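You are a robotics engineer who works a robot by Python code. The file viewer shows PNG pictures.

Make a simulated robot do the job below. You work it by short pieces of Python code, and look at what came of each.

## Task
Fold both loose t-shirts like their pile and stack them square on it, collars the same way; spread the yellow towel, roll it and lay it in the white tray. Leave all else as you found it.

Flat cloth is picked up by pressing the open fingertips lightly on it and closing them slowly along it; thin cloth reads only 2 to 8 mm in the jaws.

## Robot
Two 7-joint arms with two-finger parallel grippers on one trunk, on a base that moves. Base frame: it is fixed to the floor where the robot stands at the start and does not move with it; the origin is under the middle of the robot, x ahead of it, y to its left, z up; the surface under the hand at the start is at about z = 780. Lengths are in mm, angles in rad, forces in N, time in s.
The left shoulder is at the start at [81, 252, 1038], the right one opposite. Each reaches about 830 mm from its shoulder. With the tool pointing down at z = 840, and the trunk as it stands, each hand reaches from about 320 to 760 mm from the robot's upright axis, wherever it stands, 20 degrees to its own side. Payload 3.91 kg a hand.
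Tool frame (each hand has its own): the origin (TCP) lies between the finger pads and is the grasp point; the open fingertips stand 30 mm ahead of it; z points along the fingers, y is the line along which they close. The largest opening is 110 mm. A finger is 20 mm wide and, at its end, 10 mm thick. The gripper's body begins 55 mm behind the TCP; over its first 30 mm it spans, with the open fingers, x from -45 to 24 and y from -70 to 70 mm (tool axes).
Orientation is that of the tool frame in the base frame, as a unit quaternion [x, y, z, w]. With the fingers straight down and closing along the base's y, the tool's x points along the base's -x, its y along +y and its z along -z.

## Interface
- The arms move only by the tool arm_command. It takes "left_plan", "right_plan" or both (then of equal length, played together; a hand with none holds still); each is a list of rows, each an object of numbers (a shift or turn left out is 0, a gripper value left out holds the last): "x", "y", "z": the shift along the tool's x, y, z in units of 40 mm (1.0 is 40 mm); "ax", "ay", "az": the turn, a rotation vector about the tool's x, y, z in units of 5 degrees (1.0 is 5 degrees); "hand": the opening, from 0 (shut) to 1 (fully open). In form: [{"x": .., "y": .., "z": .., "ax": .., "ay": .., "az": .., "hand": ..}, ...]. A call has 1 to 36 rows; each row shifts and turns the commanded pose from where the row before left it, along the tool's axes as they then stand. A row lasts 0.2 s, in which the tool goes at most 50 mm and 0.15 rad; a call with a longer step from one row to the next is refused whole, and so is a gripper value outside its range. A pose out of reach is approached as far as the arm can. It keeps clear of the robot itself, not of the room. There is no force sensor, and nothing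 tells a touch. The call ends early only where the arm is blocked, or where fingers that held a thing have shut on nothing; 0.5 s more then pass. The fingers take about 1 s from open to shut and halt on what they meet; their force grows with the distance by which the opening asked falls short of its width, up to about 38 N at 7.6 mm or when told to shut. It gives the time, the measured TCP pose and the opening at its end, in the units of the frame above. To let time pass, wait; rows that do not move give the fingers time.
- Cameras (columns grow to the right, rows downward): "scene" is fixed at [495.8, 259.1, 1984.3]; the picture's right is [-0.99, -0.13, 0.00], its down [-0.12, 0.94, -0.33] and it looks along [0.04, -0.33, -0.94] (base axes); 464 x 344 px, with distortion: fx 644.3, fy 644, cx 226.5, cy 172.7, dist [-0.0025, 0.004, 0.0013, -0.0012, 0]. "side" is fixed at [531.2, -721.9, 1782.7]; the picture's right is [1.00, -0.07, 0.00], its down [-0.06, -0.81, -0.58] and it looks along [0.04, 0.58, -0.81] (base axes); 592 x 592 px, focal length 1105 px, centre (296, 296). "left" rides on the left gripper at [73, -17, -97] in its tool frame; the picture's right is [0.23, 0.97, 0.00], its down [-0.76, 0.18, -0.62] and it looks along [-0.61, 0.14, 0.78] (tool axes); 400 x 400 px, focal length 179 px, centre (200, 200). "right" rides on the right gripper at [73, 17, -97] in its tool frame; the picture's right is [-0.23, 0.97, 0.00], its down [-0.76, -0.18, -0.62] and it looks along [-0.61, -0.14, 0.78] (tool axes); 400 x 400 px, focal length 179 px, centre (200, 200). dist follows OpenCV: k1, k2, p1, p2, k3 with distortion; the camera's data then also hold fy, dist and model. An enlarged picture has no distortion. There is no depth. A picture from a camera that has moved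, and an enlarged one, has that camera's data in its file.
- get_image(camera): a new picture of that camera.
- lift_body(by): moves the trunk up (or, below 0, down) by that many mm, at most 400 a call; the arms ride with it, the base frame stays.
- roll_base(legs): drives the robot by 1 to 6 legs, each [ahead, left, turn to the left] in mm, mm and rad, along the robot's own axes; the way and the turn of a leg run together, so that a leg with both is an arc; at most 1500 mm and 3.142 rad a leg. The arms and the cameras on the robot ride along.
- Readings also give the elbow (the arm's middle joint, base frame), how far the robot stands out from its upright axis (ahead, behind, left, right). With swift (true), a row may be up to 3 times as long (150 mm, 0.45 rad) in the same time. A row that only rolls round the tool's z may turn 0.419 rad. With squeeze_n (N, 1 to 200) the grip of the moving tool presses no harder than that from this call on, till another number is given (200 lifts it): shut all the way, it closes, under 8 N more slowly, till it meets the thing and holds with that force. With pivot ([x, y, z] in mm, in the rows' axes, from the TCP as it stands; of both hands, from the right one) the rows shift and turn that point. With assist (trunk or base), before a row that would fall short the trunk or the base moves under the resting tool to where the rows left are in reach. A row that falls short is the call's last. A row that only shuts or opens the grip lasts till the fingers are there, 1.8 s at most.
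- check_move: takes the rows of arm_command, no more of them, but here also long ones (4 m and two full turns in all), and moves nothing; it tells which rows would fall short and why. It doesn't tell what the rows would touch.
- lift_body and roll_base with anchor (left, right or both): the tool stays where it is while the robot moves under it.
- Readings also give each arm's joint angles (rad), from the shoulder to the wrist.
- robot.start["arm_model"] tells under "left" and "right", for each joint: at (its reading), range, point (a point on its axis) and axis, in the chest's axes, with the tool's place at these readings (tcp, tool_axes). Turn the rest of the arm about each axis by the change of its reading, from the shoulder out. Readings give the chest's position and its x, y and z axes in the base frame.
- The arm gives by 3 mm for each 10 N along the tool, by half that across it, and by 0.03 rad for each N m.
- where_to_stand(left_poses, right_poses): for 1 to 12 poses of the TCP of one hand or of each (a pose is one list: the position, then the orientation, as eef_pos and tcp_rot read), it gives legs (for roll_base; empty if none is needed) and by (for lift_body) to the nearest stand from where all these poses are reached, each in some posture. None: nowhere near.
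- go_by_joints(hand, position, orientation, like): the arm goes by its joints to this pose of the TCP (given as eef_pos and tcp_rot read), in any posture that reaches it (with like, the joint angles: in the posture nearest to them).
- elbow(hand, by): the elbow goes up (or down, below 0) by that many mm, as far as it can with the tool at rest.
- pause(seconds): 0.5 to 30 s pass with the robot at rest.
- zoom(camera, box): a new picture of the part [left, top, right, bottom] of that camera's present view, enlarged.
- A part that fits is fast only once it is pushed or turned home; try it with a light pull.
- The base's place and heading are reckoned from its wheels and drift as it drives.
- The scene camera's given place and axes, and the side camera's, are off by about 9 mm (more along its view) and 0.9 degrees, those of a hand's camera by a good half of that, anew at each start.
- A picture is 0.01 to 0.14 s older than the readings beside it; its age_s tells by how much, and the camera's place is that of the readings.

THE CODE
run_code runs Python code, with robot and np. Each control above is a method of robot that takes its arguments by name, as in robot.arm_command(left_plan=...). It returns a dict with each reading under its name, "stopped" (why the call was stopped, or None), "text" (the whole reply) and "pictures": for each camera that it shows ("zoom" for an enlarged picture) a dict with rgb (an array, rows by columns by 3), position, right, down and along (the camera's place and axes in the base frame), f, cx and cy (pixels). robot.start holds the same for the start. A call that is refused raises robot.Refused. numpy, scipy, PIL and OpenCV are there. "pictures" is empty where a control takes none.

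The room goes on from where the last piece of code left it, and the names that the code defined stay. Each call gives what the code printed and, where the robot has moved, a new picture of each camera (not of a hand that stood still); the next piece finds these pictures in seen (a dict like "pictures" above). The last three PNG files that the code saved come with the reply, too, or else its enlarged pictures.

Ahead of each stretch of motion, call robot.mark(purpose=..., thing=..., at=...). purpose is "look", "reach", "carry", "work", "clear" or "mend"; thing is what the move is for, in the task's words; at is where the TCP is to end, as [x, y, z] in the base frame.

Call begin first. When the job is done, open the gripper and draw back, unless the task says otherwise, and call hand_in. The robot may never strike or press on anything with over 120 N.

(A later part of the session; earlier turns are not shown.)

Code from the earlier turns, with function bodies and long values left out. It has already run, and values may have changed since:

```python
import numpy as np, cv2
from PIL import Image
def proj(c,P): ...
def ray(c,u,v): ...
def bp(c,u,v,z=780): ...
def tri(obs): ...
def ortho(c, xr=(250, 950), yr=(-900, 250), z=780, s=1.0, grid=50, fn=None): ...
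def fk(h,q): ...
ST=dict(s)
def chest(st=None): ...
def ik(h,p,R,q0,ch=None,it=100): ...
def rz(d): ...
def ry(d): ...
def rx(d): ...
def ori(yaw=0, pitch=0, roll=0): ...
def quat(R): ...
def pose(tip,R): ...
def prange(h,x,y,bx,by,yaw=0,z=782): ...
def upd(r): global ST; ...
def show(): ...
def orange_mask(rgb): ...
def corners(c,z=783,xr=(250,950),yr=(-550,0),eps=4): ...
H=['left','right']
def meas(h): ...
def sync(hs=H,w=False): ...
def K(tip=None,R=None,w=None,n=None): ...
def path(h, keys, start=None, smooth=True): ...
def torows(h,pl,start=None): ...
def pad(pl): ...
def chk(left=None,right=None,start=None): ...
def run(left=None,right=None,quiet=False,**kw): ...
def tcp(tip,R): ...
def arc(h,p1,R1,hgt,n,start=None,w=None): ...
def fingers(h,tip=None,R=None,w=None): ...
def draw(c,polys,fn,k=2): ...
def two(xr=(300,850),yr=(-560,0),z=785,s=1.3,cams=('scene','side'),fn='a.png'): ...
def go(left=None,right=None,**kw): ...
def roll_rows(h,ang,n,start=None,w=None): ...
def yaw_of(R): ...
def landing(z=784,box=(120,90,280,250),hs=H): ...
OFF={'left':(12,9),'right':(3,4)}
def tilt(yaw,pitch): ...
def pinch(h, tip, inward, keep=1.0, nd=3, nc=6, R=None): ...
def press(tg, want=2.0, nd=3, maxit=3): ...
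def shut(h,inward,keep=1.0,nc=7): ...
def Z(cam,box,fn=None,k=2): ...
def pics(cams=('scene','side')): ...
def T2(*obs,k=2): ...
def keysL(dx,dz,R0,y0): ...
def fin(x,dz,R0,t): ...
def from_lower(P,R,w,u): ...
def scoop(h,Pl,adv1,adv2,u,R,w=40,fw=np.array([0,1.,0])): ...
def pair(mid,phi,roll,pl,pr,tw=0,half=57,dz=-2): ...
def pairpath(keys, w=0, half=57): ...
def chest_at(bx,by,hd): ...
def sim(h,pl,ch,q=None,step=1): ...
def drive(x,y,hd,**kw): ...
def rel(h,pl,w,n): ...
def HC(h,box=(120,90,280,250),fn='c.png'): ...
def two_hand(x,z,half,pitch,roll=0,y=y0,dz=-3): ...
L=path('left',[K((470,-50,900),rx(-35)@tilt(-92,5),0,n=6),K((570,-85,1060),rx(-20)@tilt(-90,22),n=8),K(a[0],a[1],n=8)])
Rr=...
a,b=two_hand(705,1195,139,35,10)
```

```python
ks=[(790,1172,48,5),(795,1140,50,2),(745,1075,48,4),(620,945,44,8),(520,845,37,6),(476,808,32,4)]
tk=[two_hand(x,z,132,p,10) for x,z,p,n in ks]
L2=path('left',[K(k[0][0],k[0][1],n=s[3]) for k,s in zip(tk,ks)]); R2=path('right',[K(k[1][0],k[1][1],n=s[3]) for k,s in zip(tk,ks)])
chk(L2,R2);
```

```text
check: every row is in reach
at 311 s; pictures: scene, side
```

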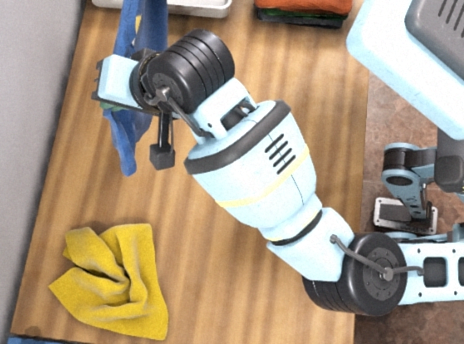

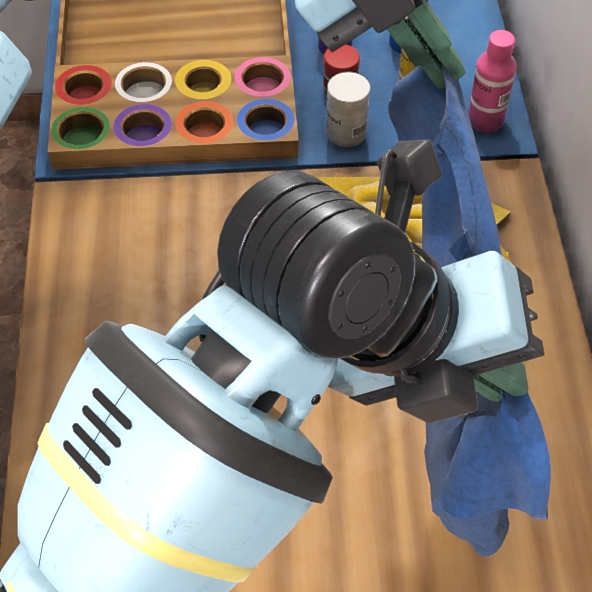

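```python
y0=-242
tk=[two_hand(x,z,132,p,10,y=y0) for x,z,p,n in ks]
L2=path('left',[K(k[0][0],k[0][1],n=s[3]) for k,s in zip(tk,ks)]); R2=path('right',[K(k[1][0],k[1][1],n=s[3]) for k,s in zip(tk,ks)])
robot.mark(purpose='work',thing='blue t-shirt',at=[460,-242,833])
go(L2,R2)
two((330,900),(-520,40),785,1.1)
c2=Z('side',(100,260,592,592),'b.png')
```

```text
left tip [ 477.4 -112.1  809.1] err [ 1.4 -2.1  1.1] rot err 0.8 w 2.2 q [ 2.23  0.76 -1.83  2.42  0.85 -1.31  0.26]
right tip [ 478.3 -372.4  805.8] err [2.3 1.6 0.8] rot err 0.6 w 3.0 q [ 2.26  0.8  -1.87  2.43 -2.31  1.28  0.26]
t 317.4 chest [79.0, -237.9, 1049.3]
at 318 s; pictures: scene, right, left, side, a.png, b.png
```

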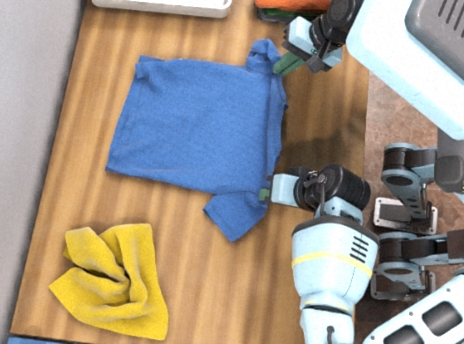

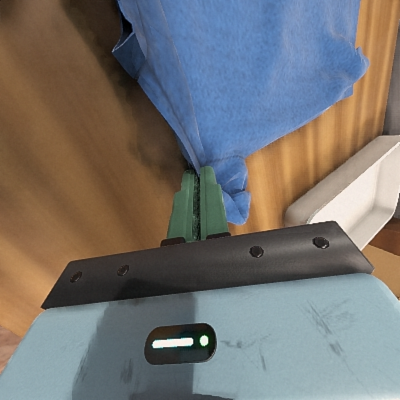

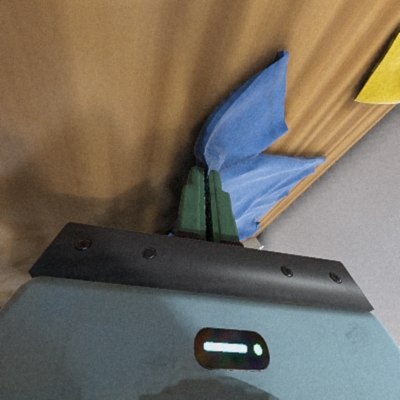

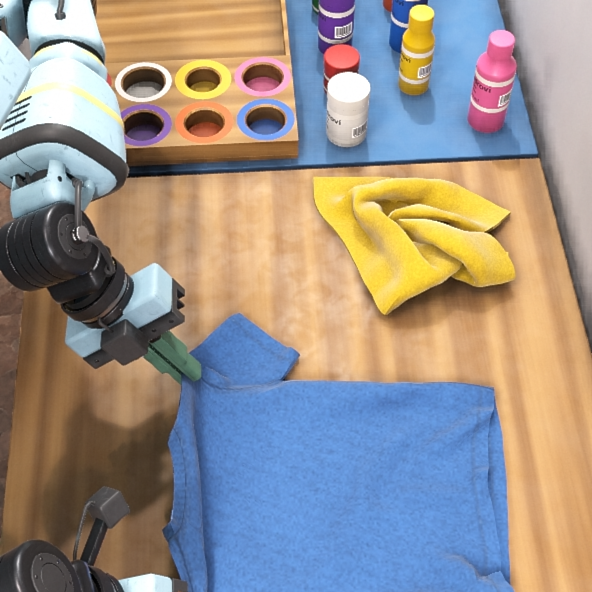

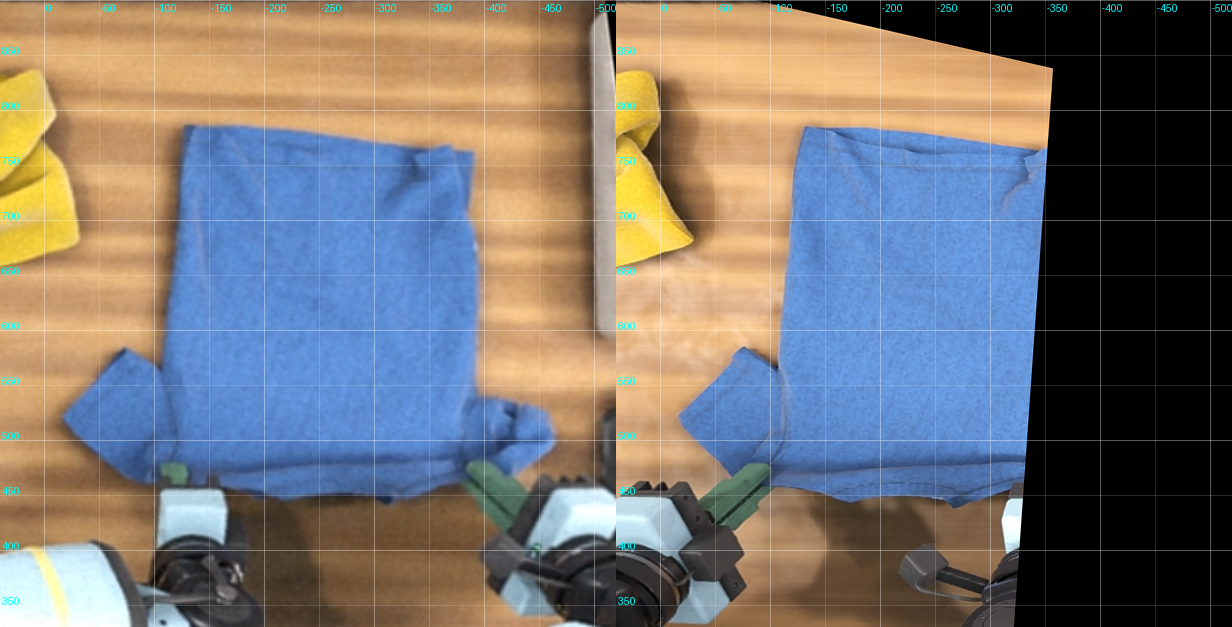

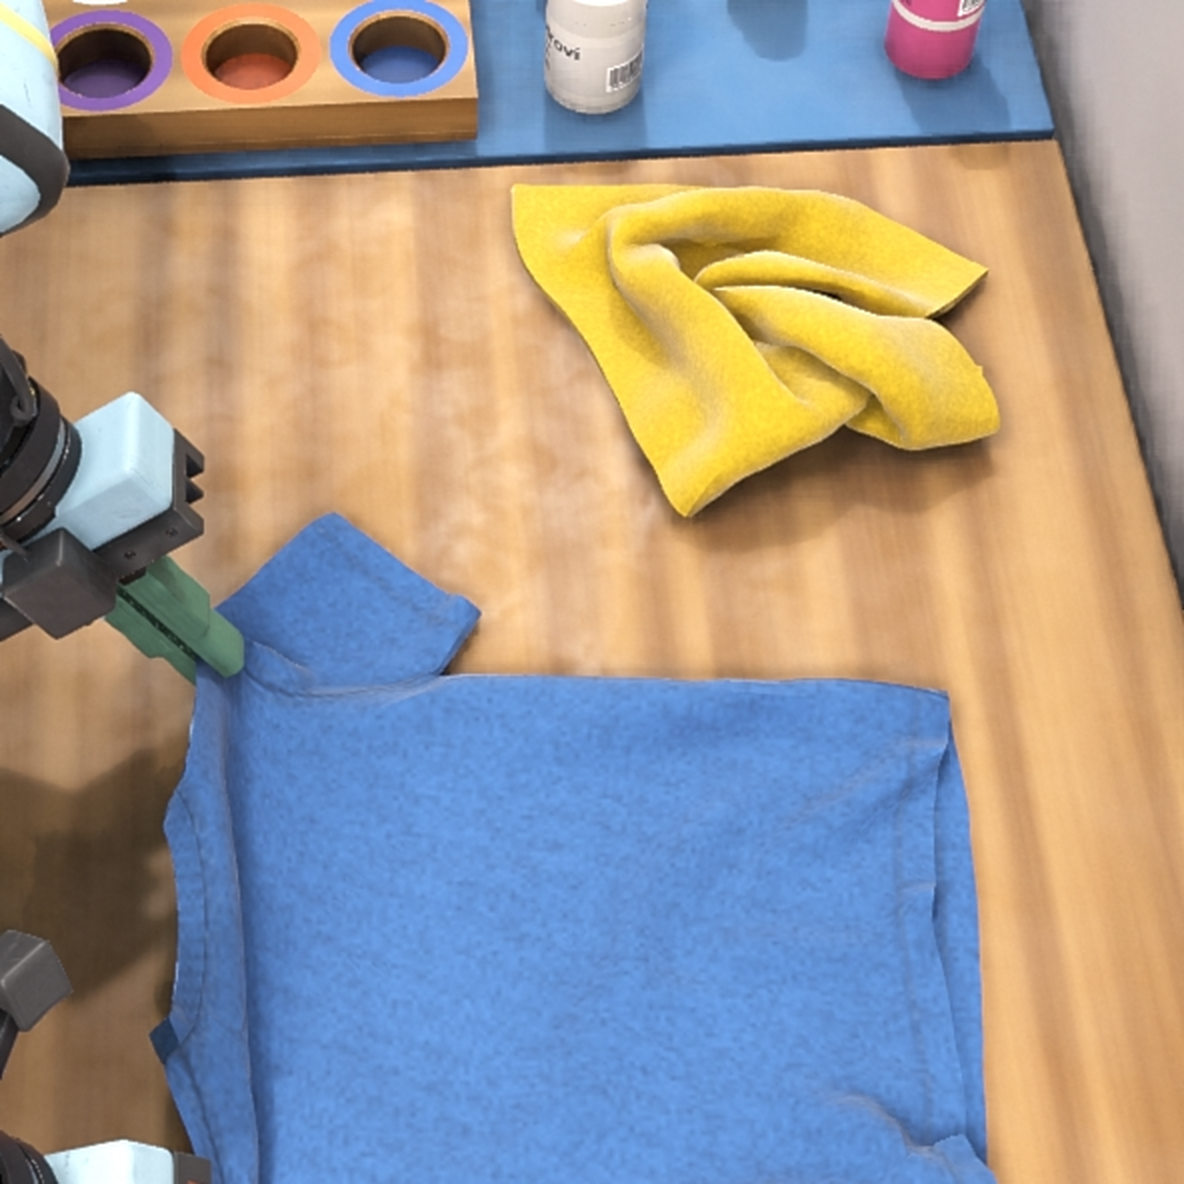

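```python
c1=Z('scene',(220,20,320,120),'a.png'); c2=Z('scene',(100,30,200,130),'b.png'); c4=Z('right',(150,30,390,270),'c.png')
```

```text
at 318 s; pictures: a.png, b.png, c.png
```

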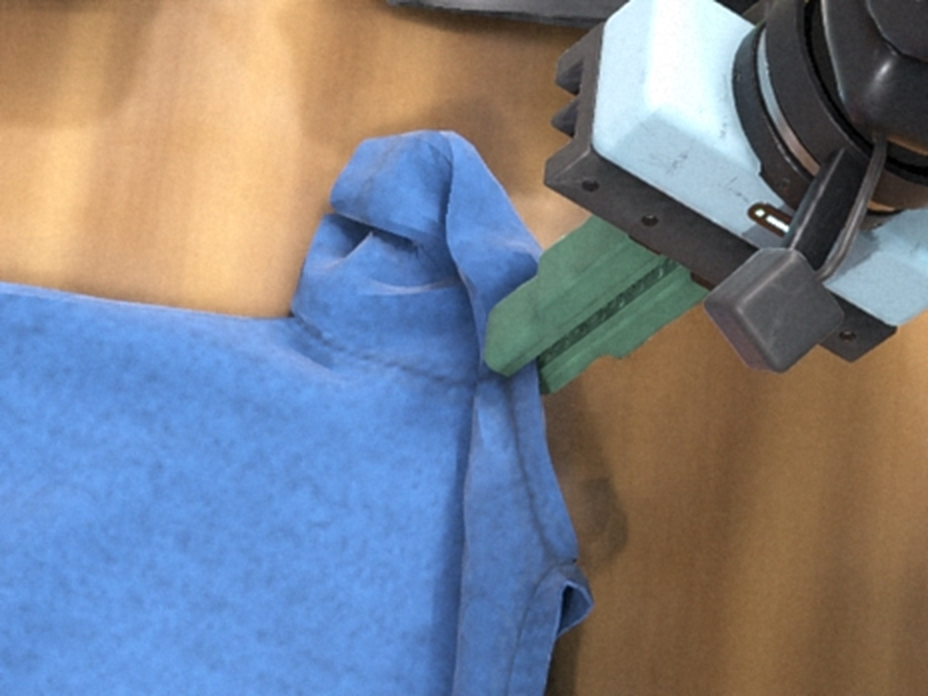

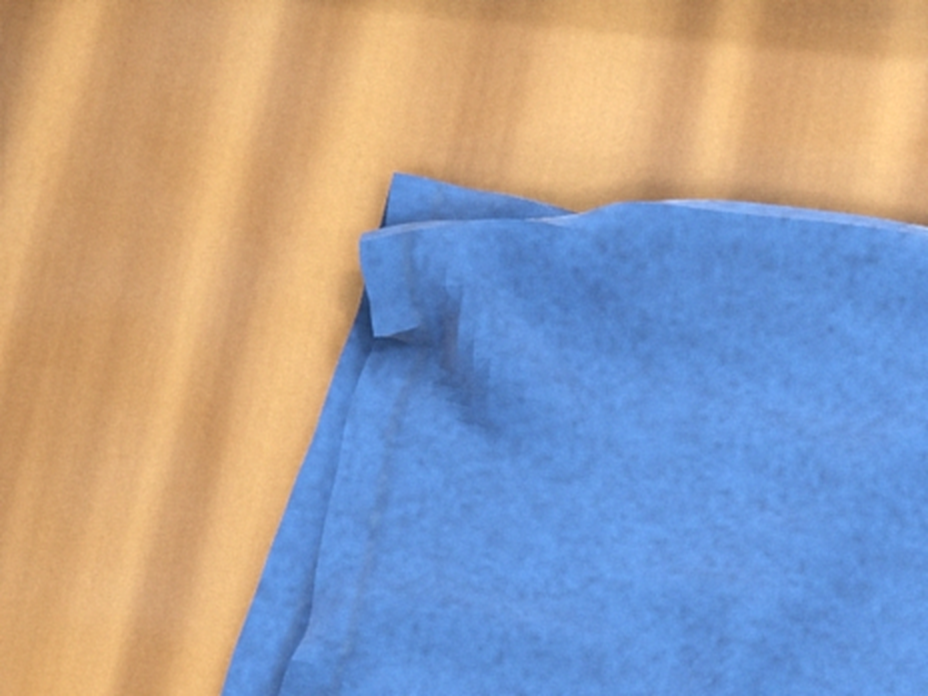

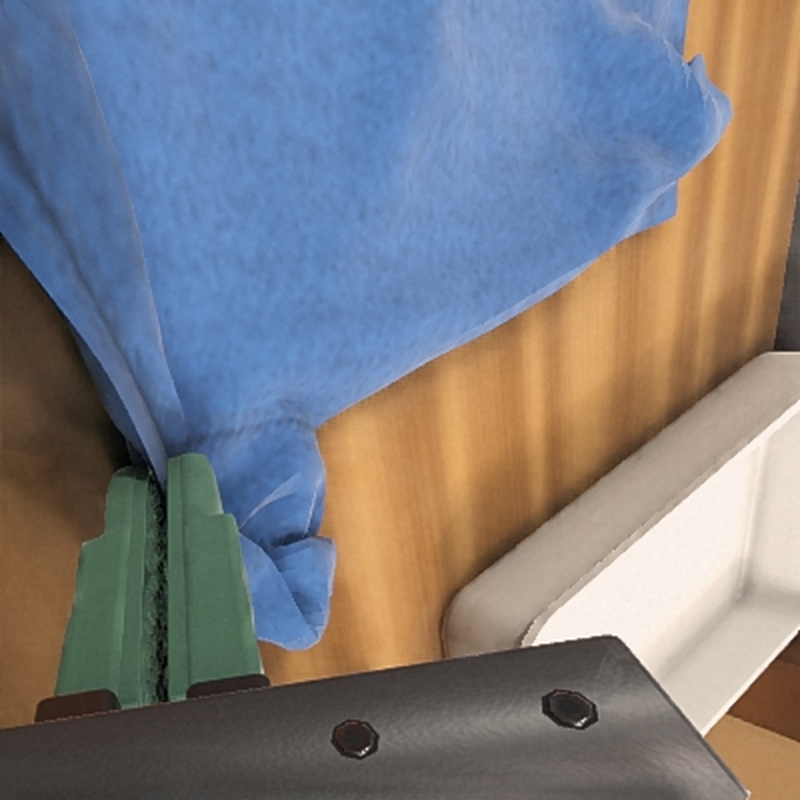

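```python
robot.mark(purpose='work',thing='blue t-shirt',at=[370,-242,833])
drive(-80,-238.7,0.25)
two((300,850),(-520,40),785,1.1,fn='a.png')
c1=Z('scene',(260,20,360,120),'b.png'); c2=Z('scene',(130,30,230,130),'c.png')
```

```text
left tip [ 385.  -112.   809.2] z [ 0.54 -0.16 -0.83] y [0.84 0.09 0.53] w 2.2 q [ 2.22  0.77 -1.82  2.42  0.85 -1.31  0.26]
right tip [ 385.9 -372.1  805.7] z [ 0.54  0.15 -0.83] y [ 0.84 -0.09  0.53] w 3.0 q [ 2.26  0.8  -1.87  2.43 -2.31  1.28  0.26]
t 319.2 base [-79.9, -236.1, 0.003] chest [-13.0, -237.4, 1049.1] stopped None
at 319 s; pictures: scene, right, left, side, a.png, b.png, c.png
```

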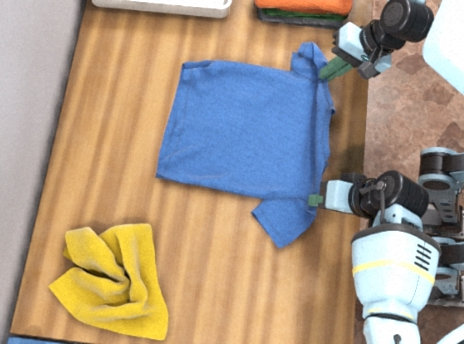

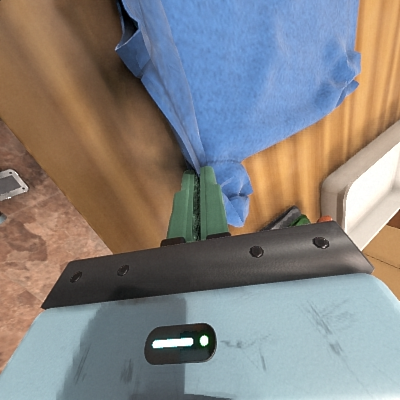

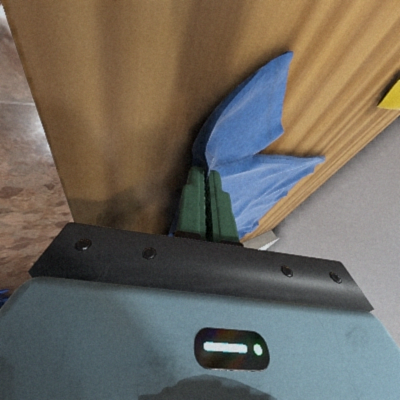

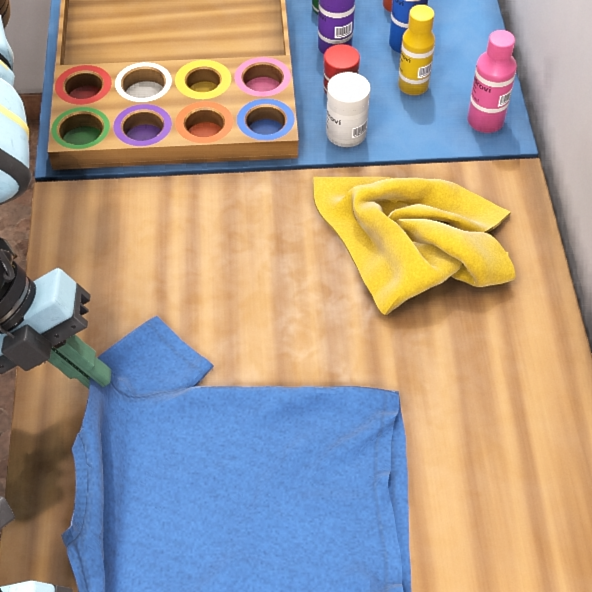

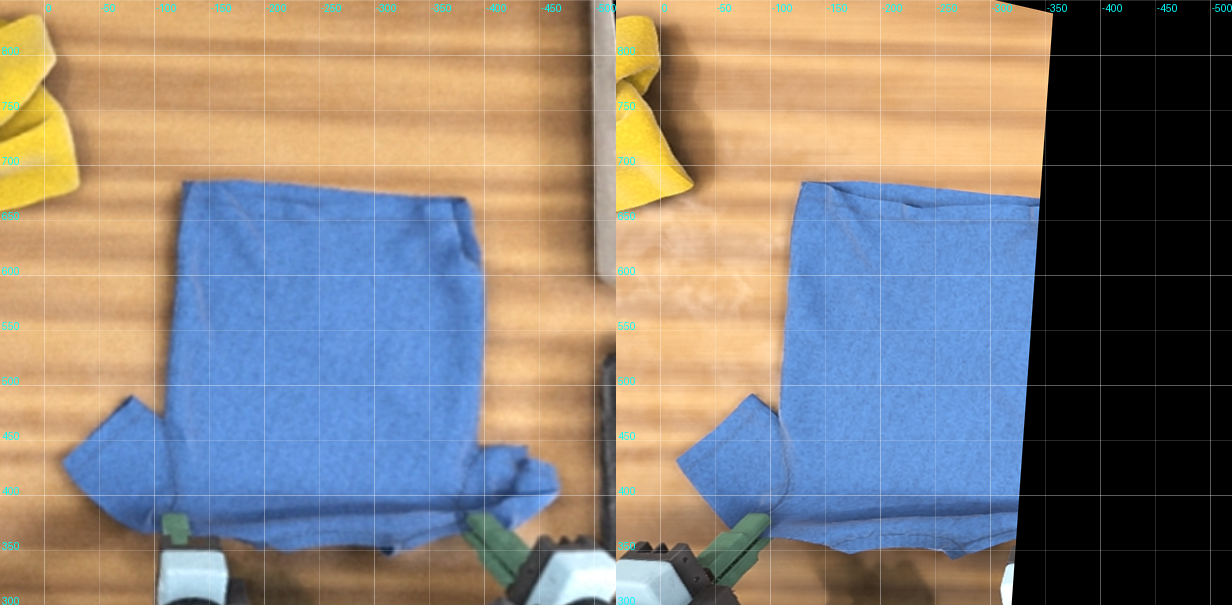

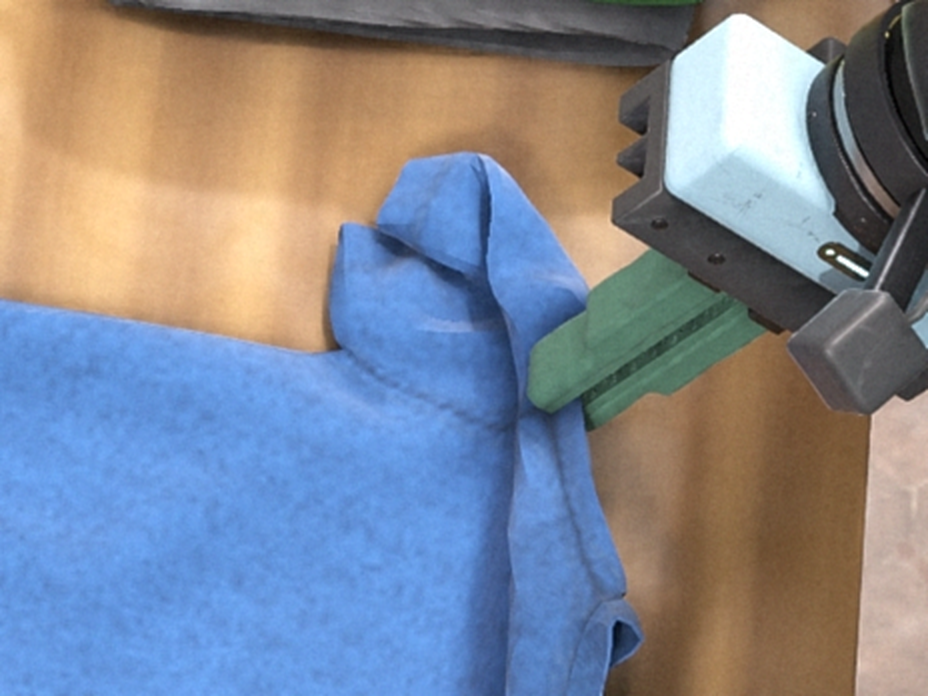

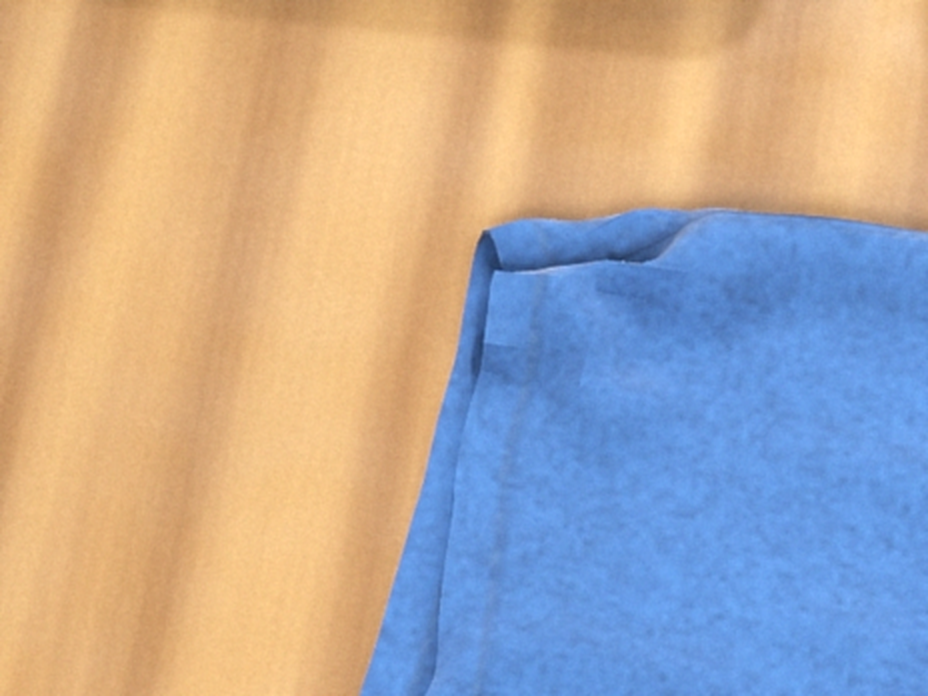

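```python
robot.mark(purpose='clear',thing='blue t-shirt',at=[380,-242,920])
ks=[(372,795,30,0,3),(370,795,30,20,2),(352,812,24,24,2),(360,850,18,30,2),(400,900,8,35,3)]
tk=[two_hand(x,z,131,p,10,y=y0) for x,z,p,w,n in ks]
L2=path('left',[K(k[0][0],k[0][1],s[3],s[4]) for k,s in zip(tk,ks)]); R2=path('right',[K(k[1][0],k[1][1],s[3],s[4]) for k,s in zip(tk,ks)])
go(L2,R2)
two((300,750),(-500,20),785,1.25,fn='a.png')
c1=Z('scene',(260,20,360,120),'b.png'); c2=Z('side',(40,290,440,592),'c.png')
```

```text
left tip [ 399.8 -110.2  899.7] err [-0.2  0.8 -0.3] rot err 0.2 w 33.3 q [ 2.4   0.74 -1.61  2.05  1.69 -1.39 -0.24]
right tip [ 399.6 -373.6  896.5] err [-0.4 -0.6 -0.5] rot err 0.2 w 33.3 q [ 2.45  0.77 -1.68  2.07 -1.43  1.34 -0.26]
t 327.4 chest [-13.6, -237.2, 1049.6]
at 327 s; pictures: scene, right, left, side, a.png, b.png, c.png
```

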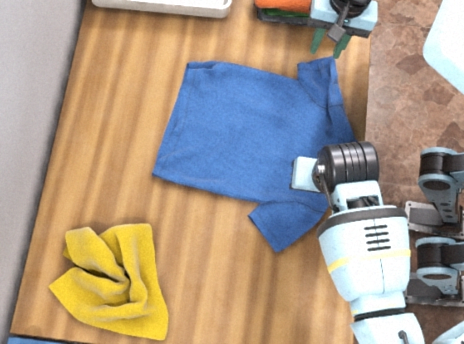

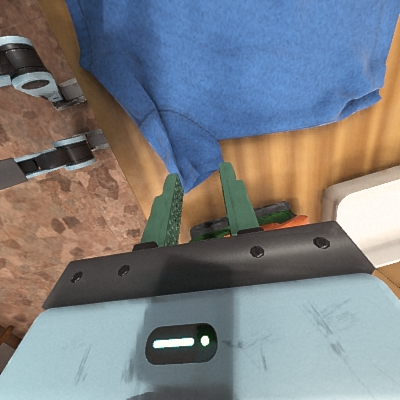

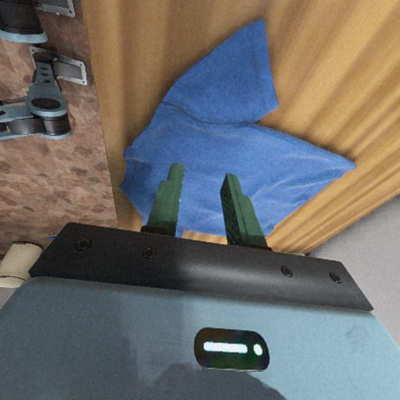

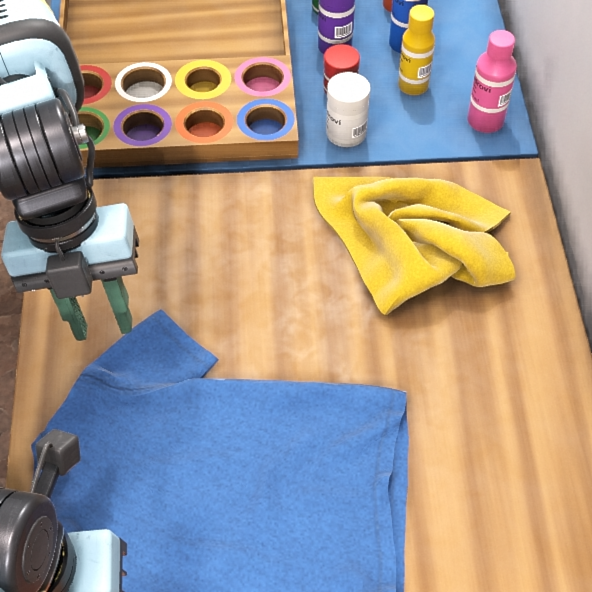

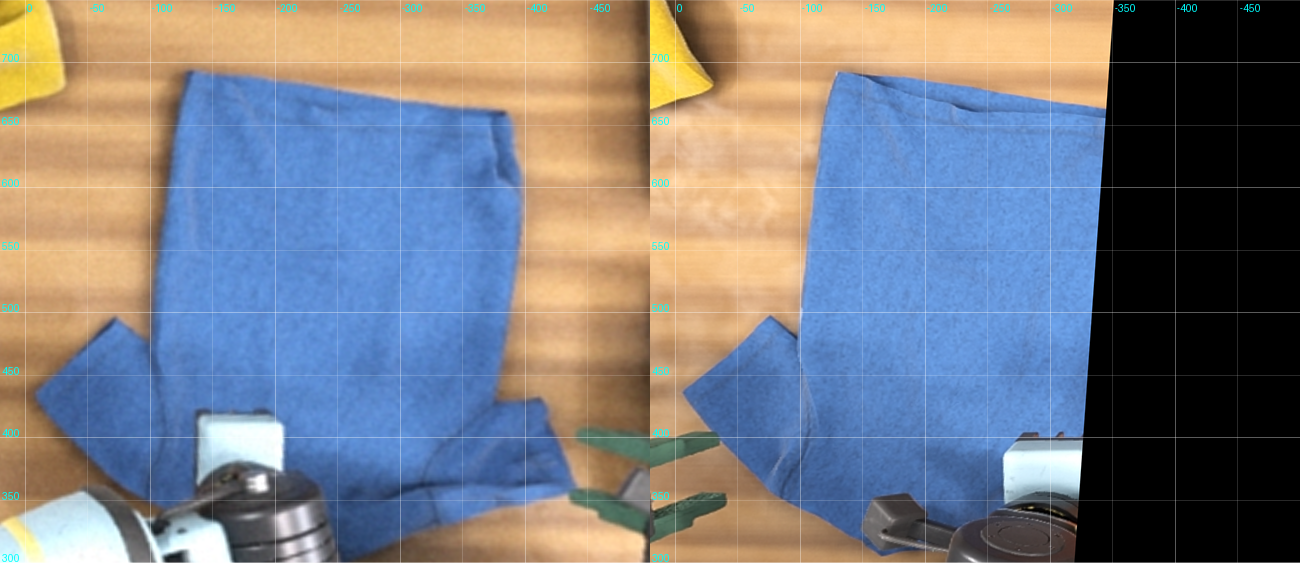

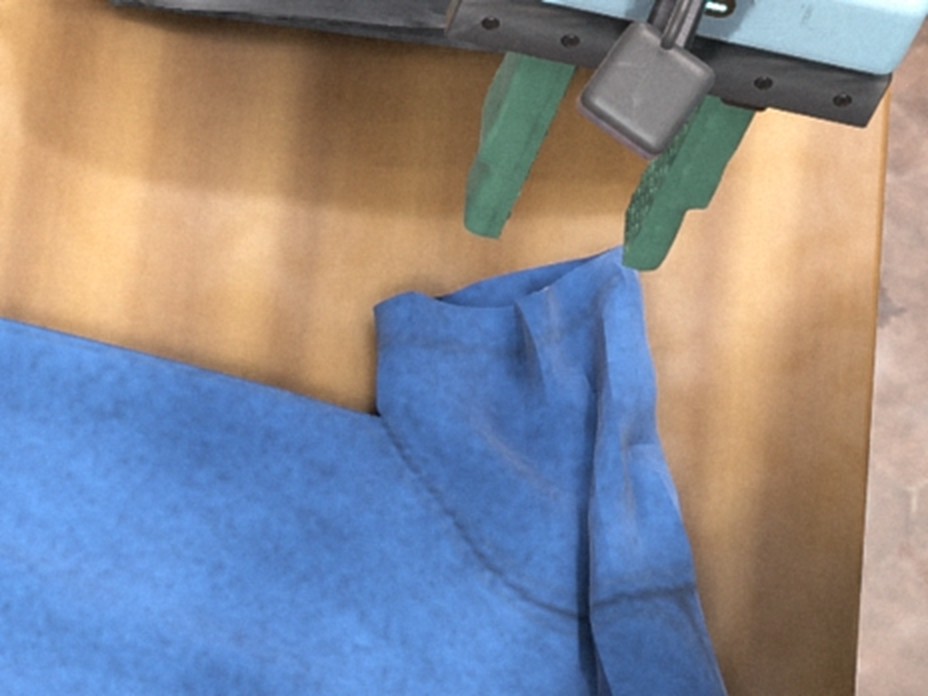

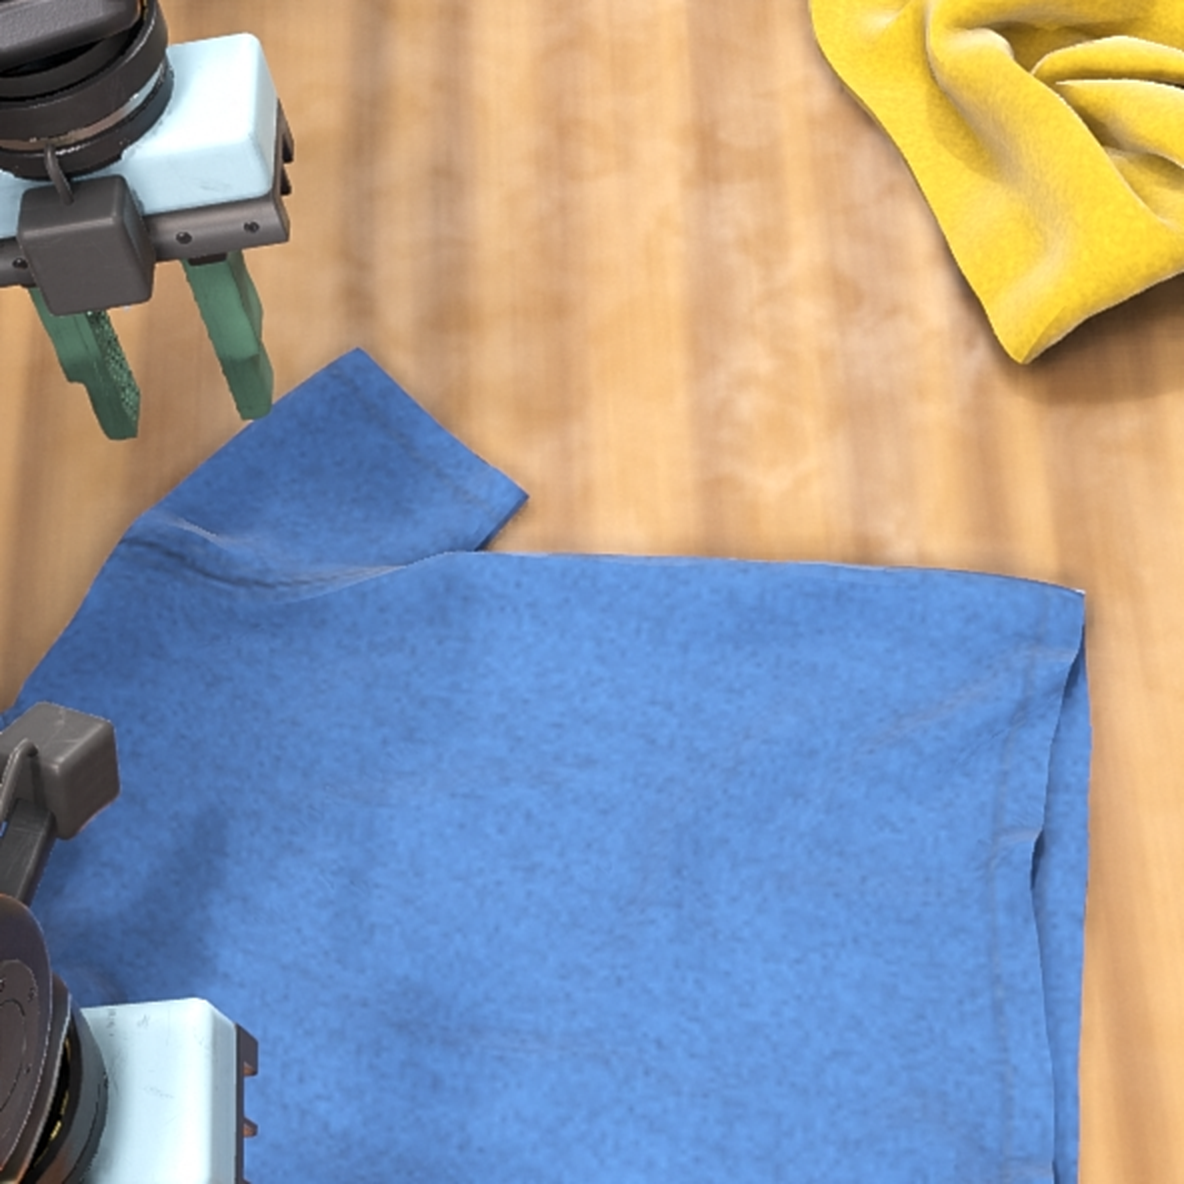

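```python
P=pics(('scene','side','left','right'))
for h in H:
    P[h]=dict(P[h]); P[h]['cx']+=OFF[h][0]*0.4; P[h]['cy']+=OFF[h][1]*0.4
cs=Z('scene',(140,40,380,270)); 
ims=[ortho(c,(270,720),(-470,10),784,1.25) for c in (cs,P['side'],P['left'],P['right'])]
W=Image.new('RGB',(ims[0].width*2,ims[0].height*2))
for i,im in enumerate(ims): W.paste(im,((i%2)*im.width,(i//2)*im.height))
W.save('a.png'); print(OFF)
```

```text
{'left': (5, 8), 'right': (3, 4)}
at 327 s; pictures: a.png
```

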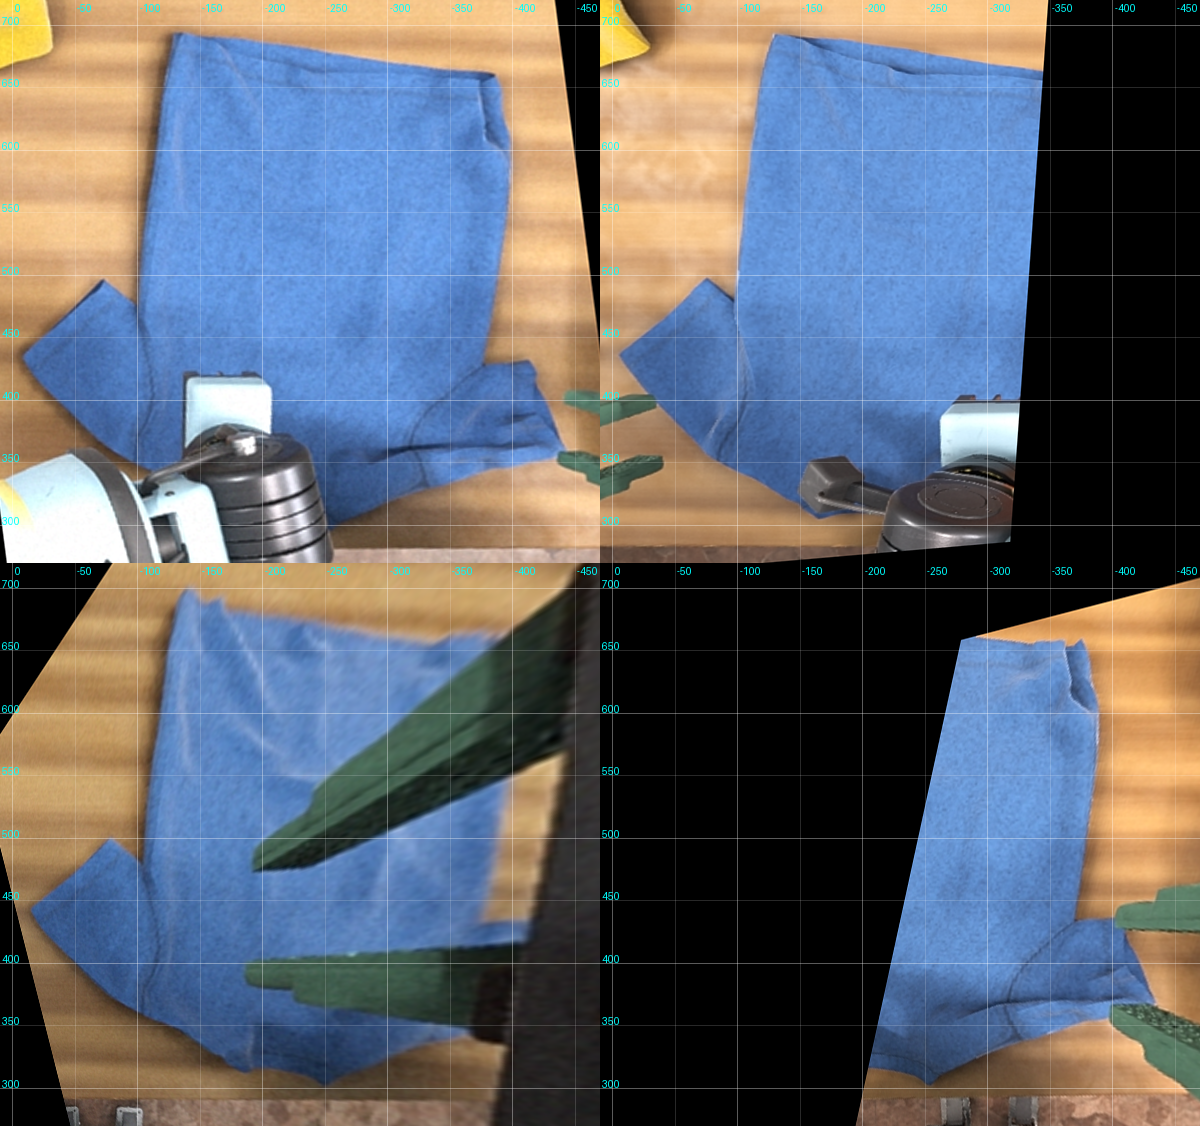

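```python
O=np.array([301,-208,0.]); AX=-8.6; FS=rz(AX)
def S(u,v,z): return O+FS@[u,v,0]+[0,0,z]
def tr(pl,b):
    bx,by,bh=ST['robot x, y, heading']; A=rz(np.degrees(bh)-b[2])
    return [(A@(p-[b[0],b[1],0])+[bx,by,0],A@R,w) for p,R,w in pl]
def segd(a0,a1,b0,b1):
    t=np.linspace(0,1,15)[:,None]; A=a0+(a1-a0)*t; B=b0+(b1-b0)*t
    return np.linalg.norm(A[:,None]-B[None],axis=2).min()
def clear(L,Rr,b):
    ch=chest_at(*b); o={}
    for h,pl in (('left',L),('right',Rr)):
        q=sim(h,pl,ch); o[h]=(q,[(ch[0]+fk(h,x[:7])[3]@ch[1].T) for x in q])
    ds=[]
    for i in range(min(len(L),len(Rr))):
        a=o['left'][1][i]; c=o['right'][1][i]
        A=[(a[3],a[5]),(a[5],L[i][0]-60*L[i][1][:,2])]; C=[(c[3],c[5]),(c[5],Rr[i][0]-60*Rr[i][1][:,2])]
        ds.append(min(segd(*x,*y) for x in A for y in C))
    return np.round(ds),o
print({k:v for k,v in ST.items() if 'elbow' in k or 'stand' in k or 'out' in k})
ch=chest(); 
for h in H: print(h,np.round(ch[0]+fk(h,np.array(ST[h+'_joint angles']))[3]@ch[1].T))
def sidefold(yawS,yawH,leanS=40,leanH=35,pH=10):
    RS=FS@ori(yawS,0); RH=FS@ori(yawH,0)
    s0=S(124,175,800); h0=S(357,112,800)
    Rs=[(s0+[0,0,60],RS,34),(s0,RS,34)]; Ls=[(h0+[0,0,60],RH,34),(h0,RH,34)]
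    Rs+=arc('right',S(124,12,812),FS@rx(leanS)@ori(yawS,0),70,10,start=Rs[-1])
    Ls+=arc('left',S(357,70,806),FS@ry(-pH)@rx(leanH)@ori(yawH,0),24,10,start=Ls[-1])
    return Ls,Rs
for b in [(15,-165,-8.6),(15,-125,-8.6),(15,-125,-20),(15,-200,0),(30,-100,-25)]:
    for yS,yH in ((-38,0),(-38,-180)):
        Ls,Rs=sidefold(yS,yH)
        t=robot.check_move(left_plan=torows('left',tr(Ls,b)),right_plan=torows('right',tr(Rs,b)))['text']
        print(b,yS,yH,t[:230]); print('   ',clear(Ls,Rs,b)[0])
```

```text
{'left_elbow': [260.8, 217.0, 1099.9], 'right_elbow': [253.9, -698.9, 1110.0], 'stands out': [520.0, 320.0, 520.0, 530.0], "left joints allow a turn about the tool's z of": [2.618, -3.316], "right joints allow a turn about the tool's z of": [3.316, -2.618], 'right hand out of reach, approached as far as the arm can': 'row 31 (row 31: joint 7 at its end (1 is at the shoulder); short by 2.0 mm and 0.14 rad)'}
left [[   2.  -55. 1039.]
 [   2.   15. 1039.]
 [  74.   82. 1056.]
 [ 261.  217. 1100.]
 [ 315.  130. 1109.]
 [ 369.  -71. 1115.]
 [ 377.  -81. 1061.]]
right [[   4. -419. 1039.]
 [   4. -489. 1039.]
 [  73. -558. 1059.]
 [ 254. -699. 1110.]
 [ 310. -613. 1115.]
 [ 369. -412. 1111.]
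 [ 377. -402. 1057.]]
(15, -165, -8.6) -38 0 right hand would fall short: row 1, 2 (row 1: the arm would meet the robot's body; short by 10.0 mm and 0.035 rad; another posture of the arm reaches the last pose; with assist the robot looks for a place from which the rows are i
    [ 98. 102. 110. 119. 129. 137. 145. 153. 162. 170. 176. 181.]
(15, -165, -8.6) -38 -180 right hand would fall short: row 1, 2 (row 1: the arm would meet the robot's body; short by 10.0 mm and 0.035 rad; another posture of the arm reaches the last pose; with assist the robot looks for a place from which the rows are i
    [ 99. 101. 111. 120. 129. 137. 145. 153. 162. 170. 176. 180.]
(15, -125, -8.6) -38 0 left hand would fall short: row 10, 11, 12 (row 10: the arm would meet the robot's body; short by 5.0 mm and 0.035 rad; no clear posture reaches the last pose from here; it does with the base 100.0 mm ahead and 0.0 to the left; it
    [ 96. 100. 107. 115. 124. 130. 137. 143. 149. 155. 156. 162.]
(15, -125, -8.6) -38 -180 left hand would fall short: row 11, 12 (row 11: the arm would meet the robot's body; short by 10.0 mm and 0.07 rad; no clear posture reaches the last pose from here; it does with the base 100.0 mm ahead and 0.0 to the left; it doe
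    [ 97.  99. 108. 116. 124. 130. 137. 143. 149. 155. 156. 163.]
(15, -125, -20) -38 0 right hand would fall short: row 1, 2, 3 (row 1: the arm would meet the robot's body; short by 62.0 mm and 0.175 rad; another posture of the arm reaches the last pose; with assist the robot looks for a place from which the rows ar
    [141. 145. 145. 152. 159. 165. 171. 177. 183. 189. 195. 198.]
(15, -125, -20) -38 -180 right hand would fall short: row 1, 2, 3 (row 1: the arm would meet the robot's body; short by 62.0 mm and 0.192 rad; another posture of the arm reaches the last pose; with assist the robot looks for a place from which the rows ar
    [142. 144. 145. 152. 159. 165. 171. 177. 183. 189. 194. 198.]
(15, -200, 0) -38 0 left hand would fall short: row 1, 10, 11, 12 (row 1: the arm would meet the other arm; short by 6.0 mm and 0.035 rad; no clear posture reaches the last pose from here; it does with the base 0.0 mm ahead and -100.0 to the left; it
    [ 58.  64.  73.  85.  96. 107. 117. 127. 137. 146. 153. 156.]
(15, -200, 0) -38 -180 left hand would fall short: row 10, 11, 12 (row 10: the arm would meet the robot's body; short by 9.0 mm and 0.07 rad; no clear posture reaches the last pose from here; it does with the base 0.0 mm ahead and -100.0 to the left; it
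    [ 59.  63.  73.  86.  97. 107. 117. 127. 137. 146. 153. 154.]
(30, -100, -25) -38 0 right hand would fall short: row 1, 2, 3, 4 (row 1: the arm would meet the robot's body; short by 67.0 mm and 0.227 rad; another posture of the arm reaches the last pose; with assist the robot looks for a place from which the rows
    [162. 165. 165. 171. 176. 181. 185. 190. 194. 198. 202. 205.]
(30, -100, -25) -38 -180 right hand would fall short: row 1, 2, 3 (row 1: the arm would meet the robot's body; short by 53.0 mm and 0.175 rad; another posture of the arm reaches the last pose; with assist the robot looks for a place from which the rows ar
    [163. 165. 166. 171. 177. 181. 185. 190. 194. 198. 202. 205.]
at 327 s; pictures: scene, side
```

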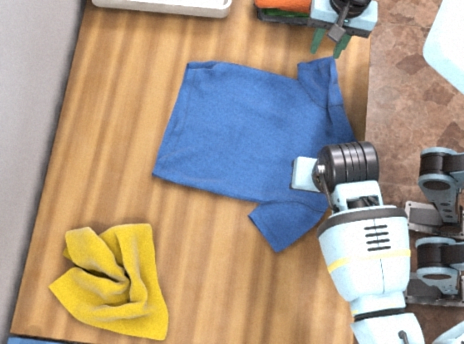

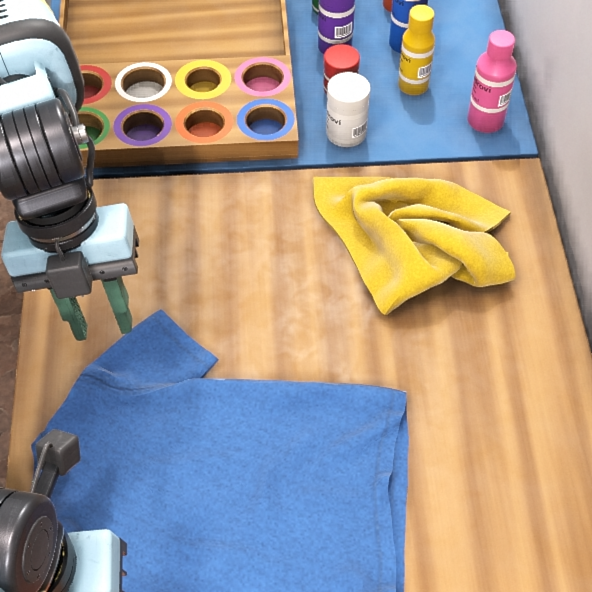

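```python
b=(-15,-160,-8.6)
def ck(L,Rr,b):
    kw={}
    pl,n=pad(dict(left=L,right=Rr))
    idx=np.unique(np.linspace(0,n-1,min(n,36)).round().astype(int))
    t=robot.check_move(**{h+'_plan':torows(h,tr([v[i] for i in idx],b)) for h,v in pl.items()})['text']; print(t[:330])
l0=(S(123,173,785),FS@ori(-38),34); r0=(S(112,-182,780),FS@ori(27),34)
Lf=arc('left',S(115,5,812),FS@ori(38,0,35),70,12,start=l0)
Rf=arc('right',S(106,-8,815),FS@ori(-27,0,-35),70,12,start=r0)
up=lambda k,d=60:(k[0]+[0,0,d],k[1],k[2])
ck([up(l0),l0]+Lf,[up(r0),r0],b)
lw=(S(300,170,900),FS@ori(0),34)
ck([lw],[up(r0),r0]+Rf,b)
hl=(S(357,112,785),FS@ori(0),34); hr=(S(357,-115,780),FS@ori(0),34)
ck([up(hl),hl]+arc('left',S(357,62,806),FS@ori(0,0,0),24,6,start=hl),[up(hr),hr]+arc('right',S(357,-68,806),FS@ori(0,0,0),24,6,start=hr),b)
ck([up(hl),hl]+arc('left',S(357,62,806),FS@ori(0,0,35),24,6,start=hl),[(S(330,-250,900),FS@ori(0),34)],b)
```

```text
every row is in reach
every row is in reach
every row is in reach
left hand would fall short: row 6, 7, 8 (row 6: the arm would meet the robot's body; short by 8.0 mm and 0.052 rad; no clear posture reaches the last pose from here; it does with the base 100.0 mm ahead and 0.0 to the left; it does with the tool turned by [0.0, -0.436, -0.297] rad about the base axes; with assist the robot looks
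at 327 s; pictures: scene, side
```

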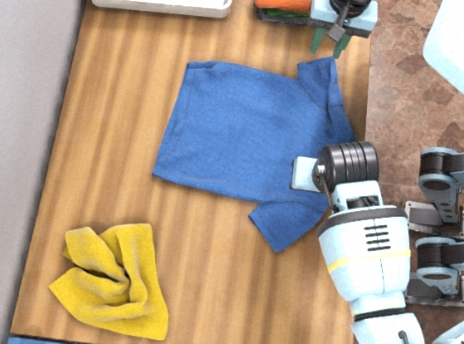

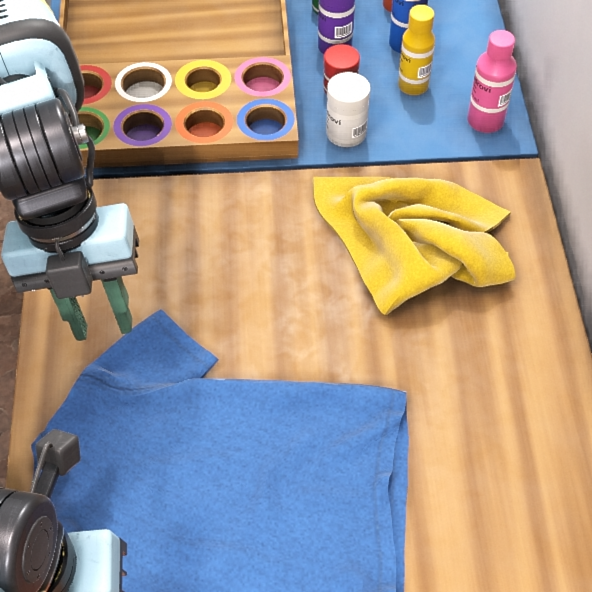

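```python
robot.mark(purpose='reach',thing='blue t-shirt',at=[448,-55,815])
drive(0,-162,-8.6)
l0=(S(123,173,785),FS@ori(-38),34); r0=(S(112,-182,780),FS@ori(27),34)
go(path('left',[K(l0[0]+[0,0,32],l0[1],34,n=10)]),path('right',[K(r0[0]+[0,0,35],r0[1],34,n=16)]))
landing(784)
```

```text
left tip [ 493.8 -115.1  899.4] z [ 0.11 -0.19 -0.97] y [ 0.98 -0.13  0.14] w 33.3 q [ 2.39  0.74 -1.61  2.05  1.69 -1.39 -0.25]
right tip [ 452.7 -375.1  896.5] z [ 0.17  0.15 -0.97] y [ 0.97 -0.18  0.14] w 33.3 q [ 2.45  0.77 -1.68  2.07 -1.43  1.34 -0.26]
t 329.1 base [2.7, -169.4, -0.149] chest [65.4, -176.6, 1049.6] stopped None
left tip [447.2 -55.6 817.3] err [-1.3 -0.3  0.3] rot err 0.3 w 33.3 q [ 2.32  0.8  -1.75  2.18  1.62 -1.45  0.7 ]
right tip [ 384.1 -404.5  815.7] err [-0.5  0.2  0.7] rot err 0.3 w 33.3 q [ 2.29  0.81 -1.73  2.22 -1.54  1.47 -2.22]
t 333.5 chest [65.6, -176.6, 1049.2]
at 333 s; pictures: scene, right, left, side, a.png, b.png
```

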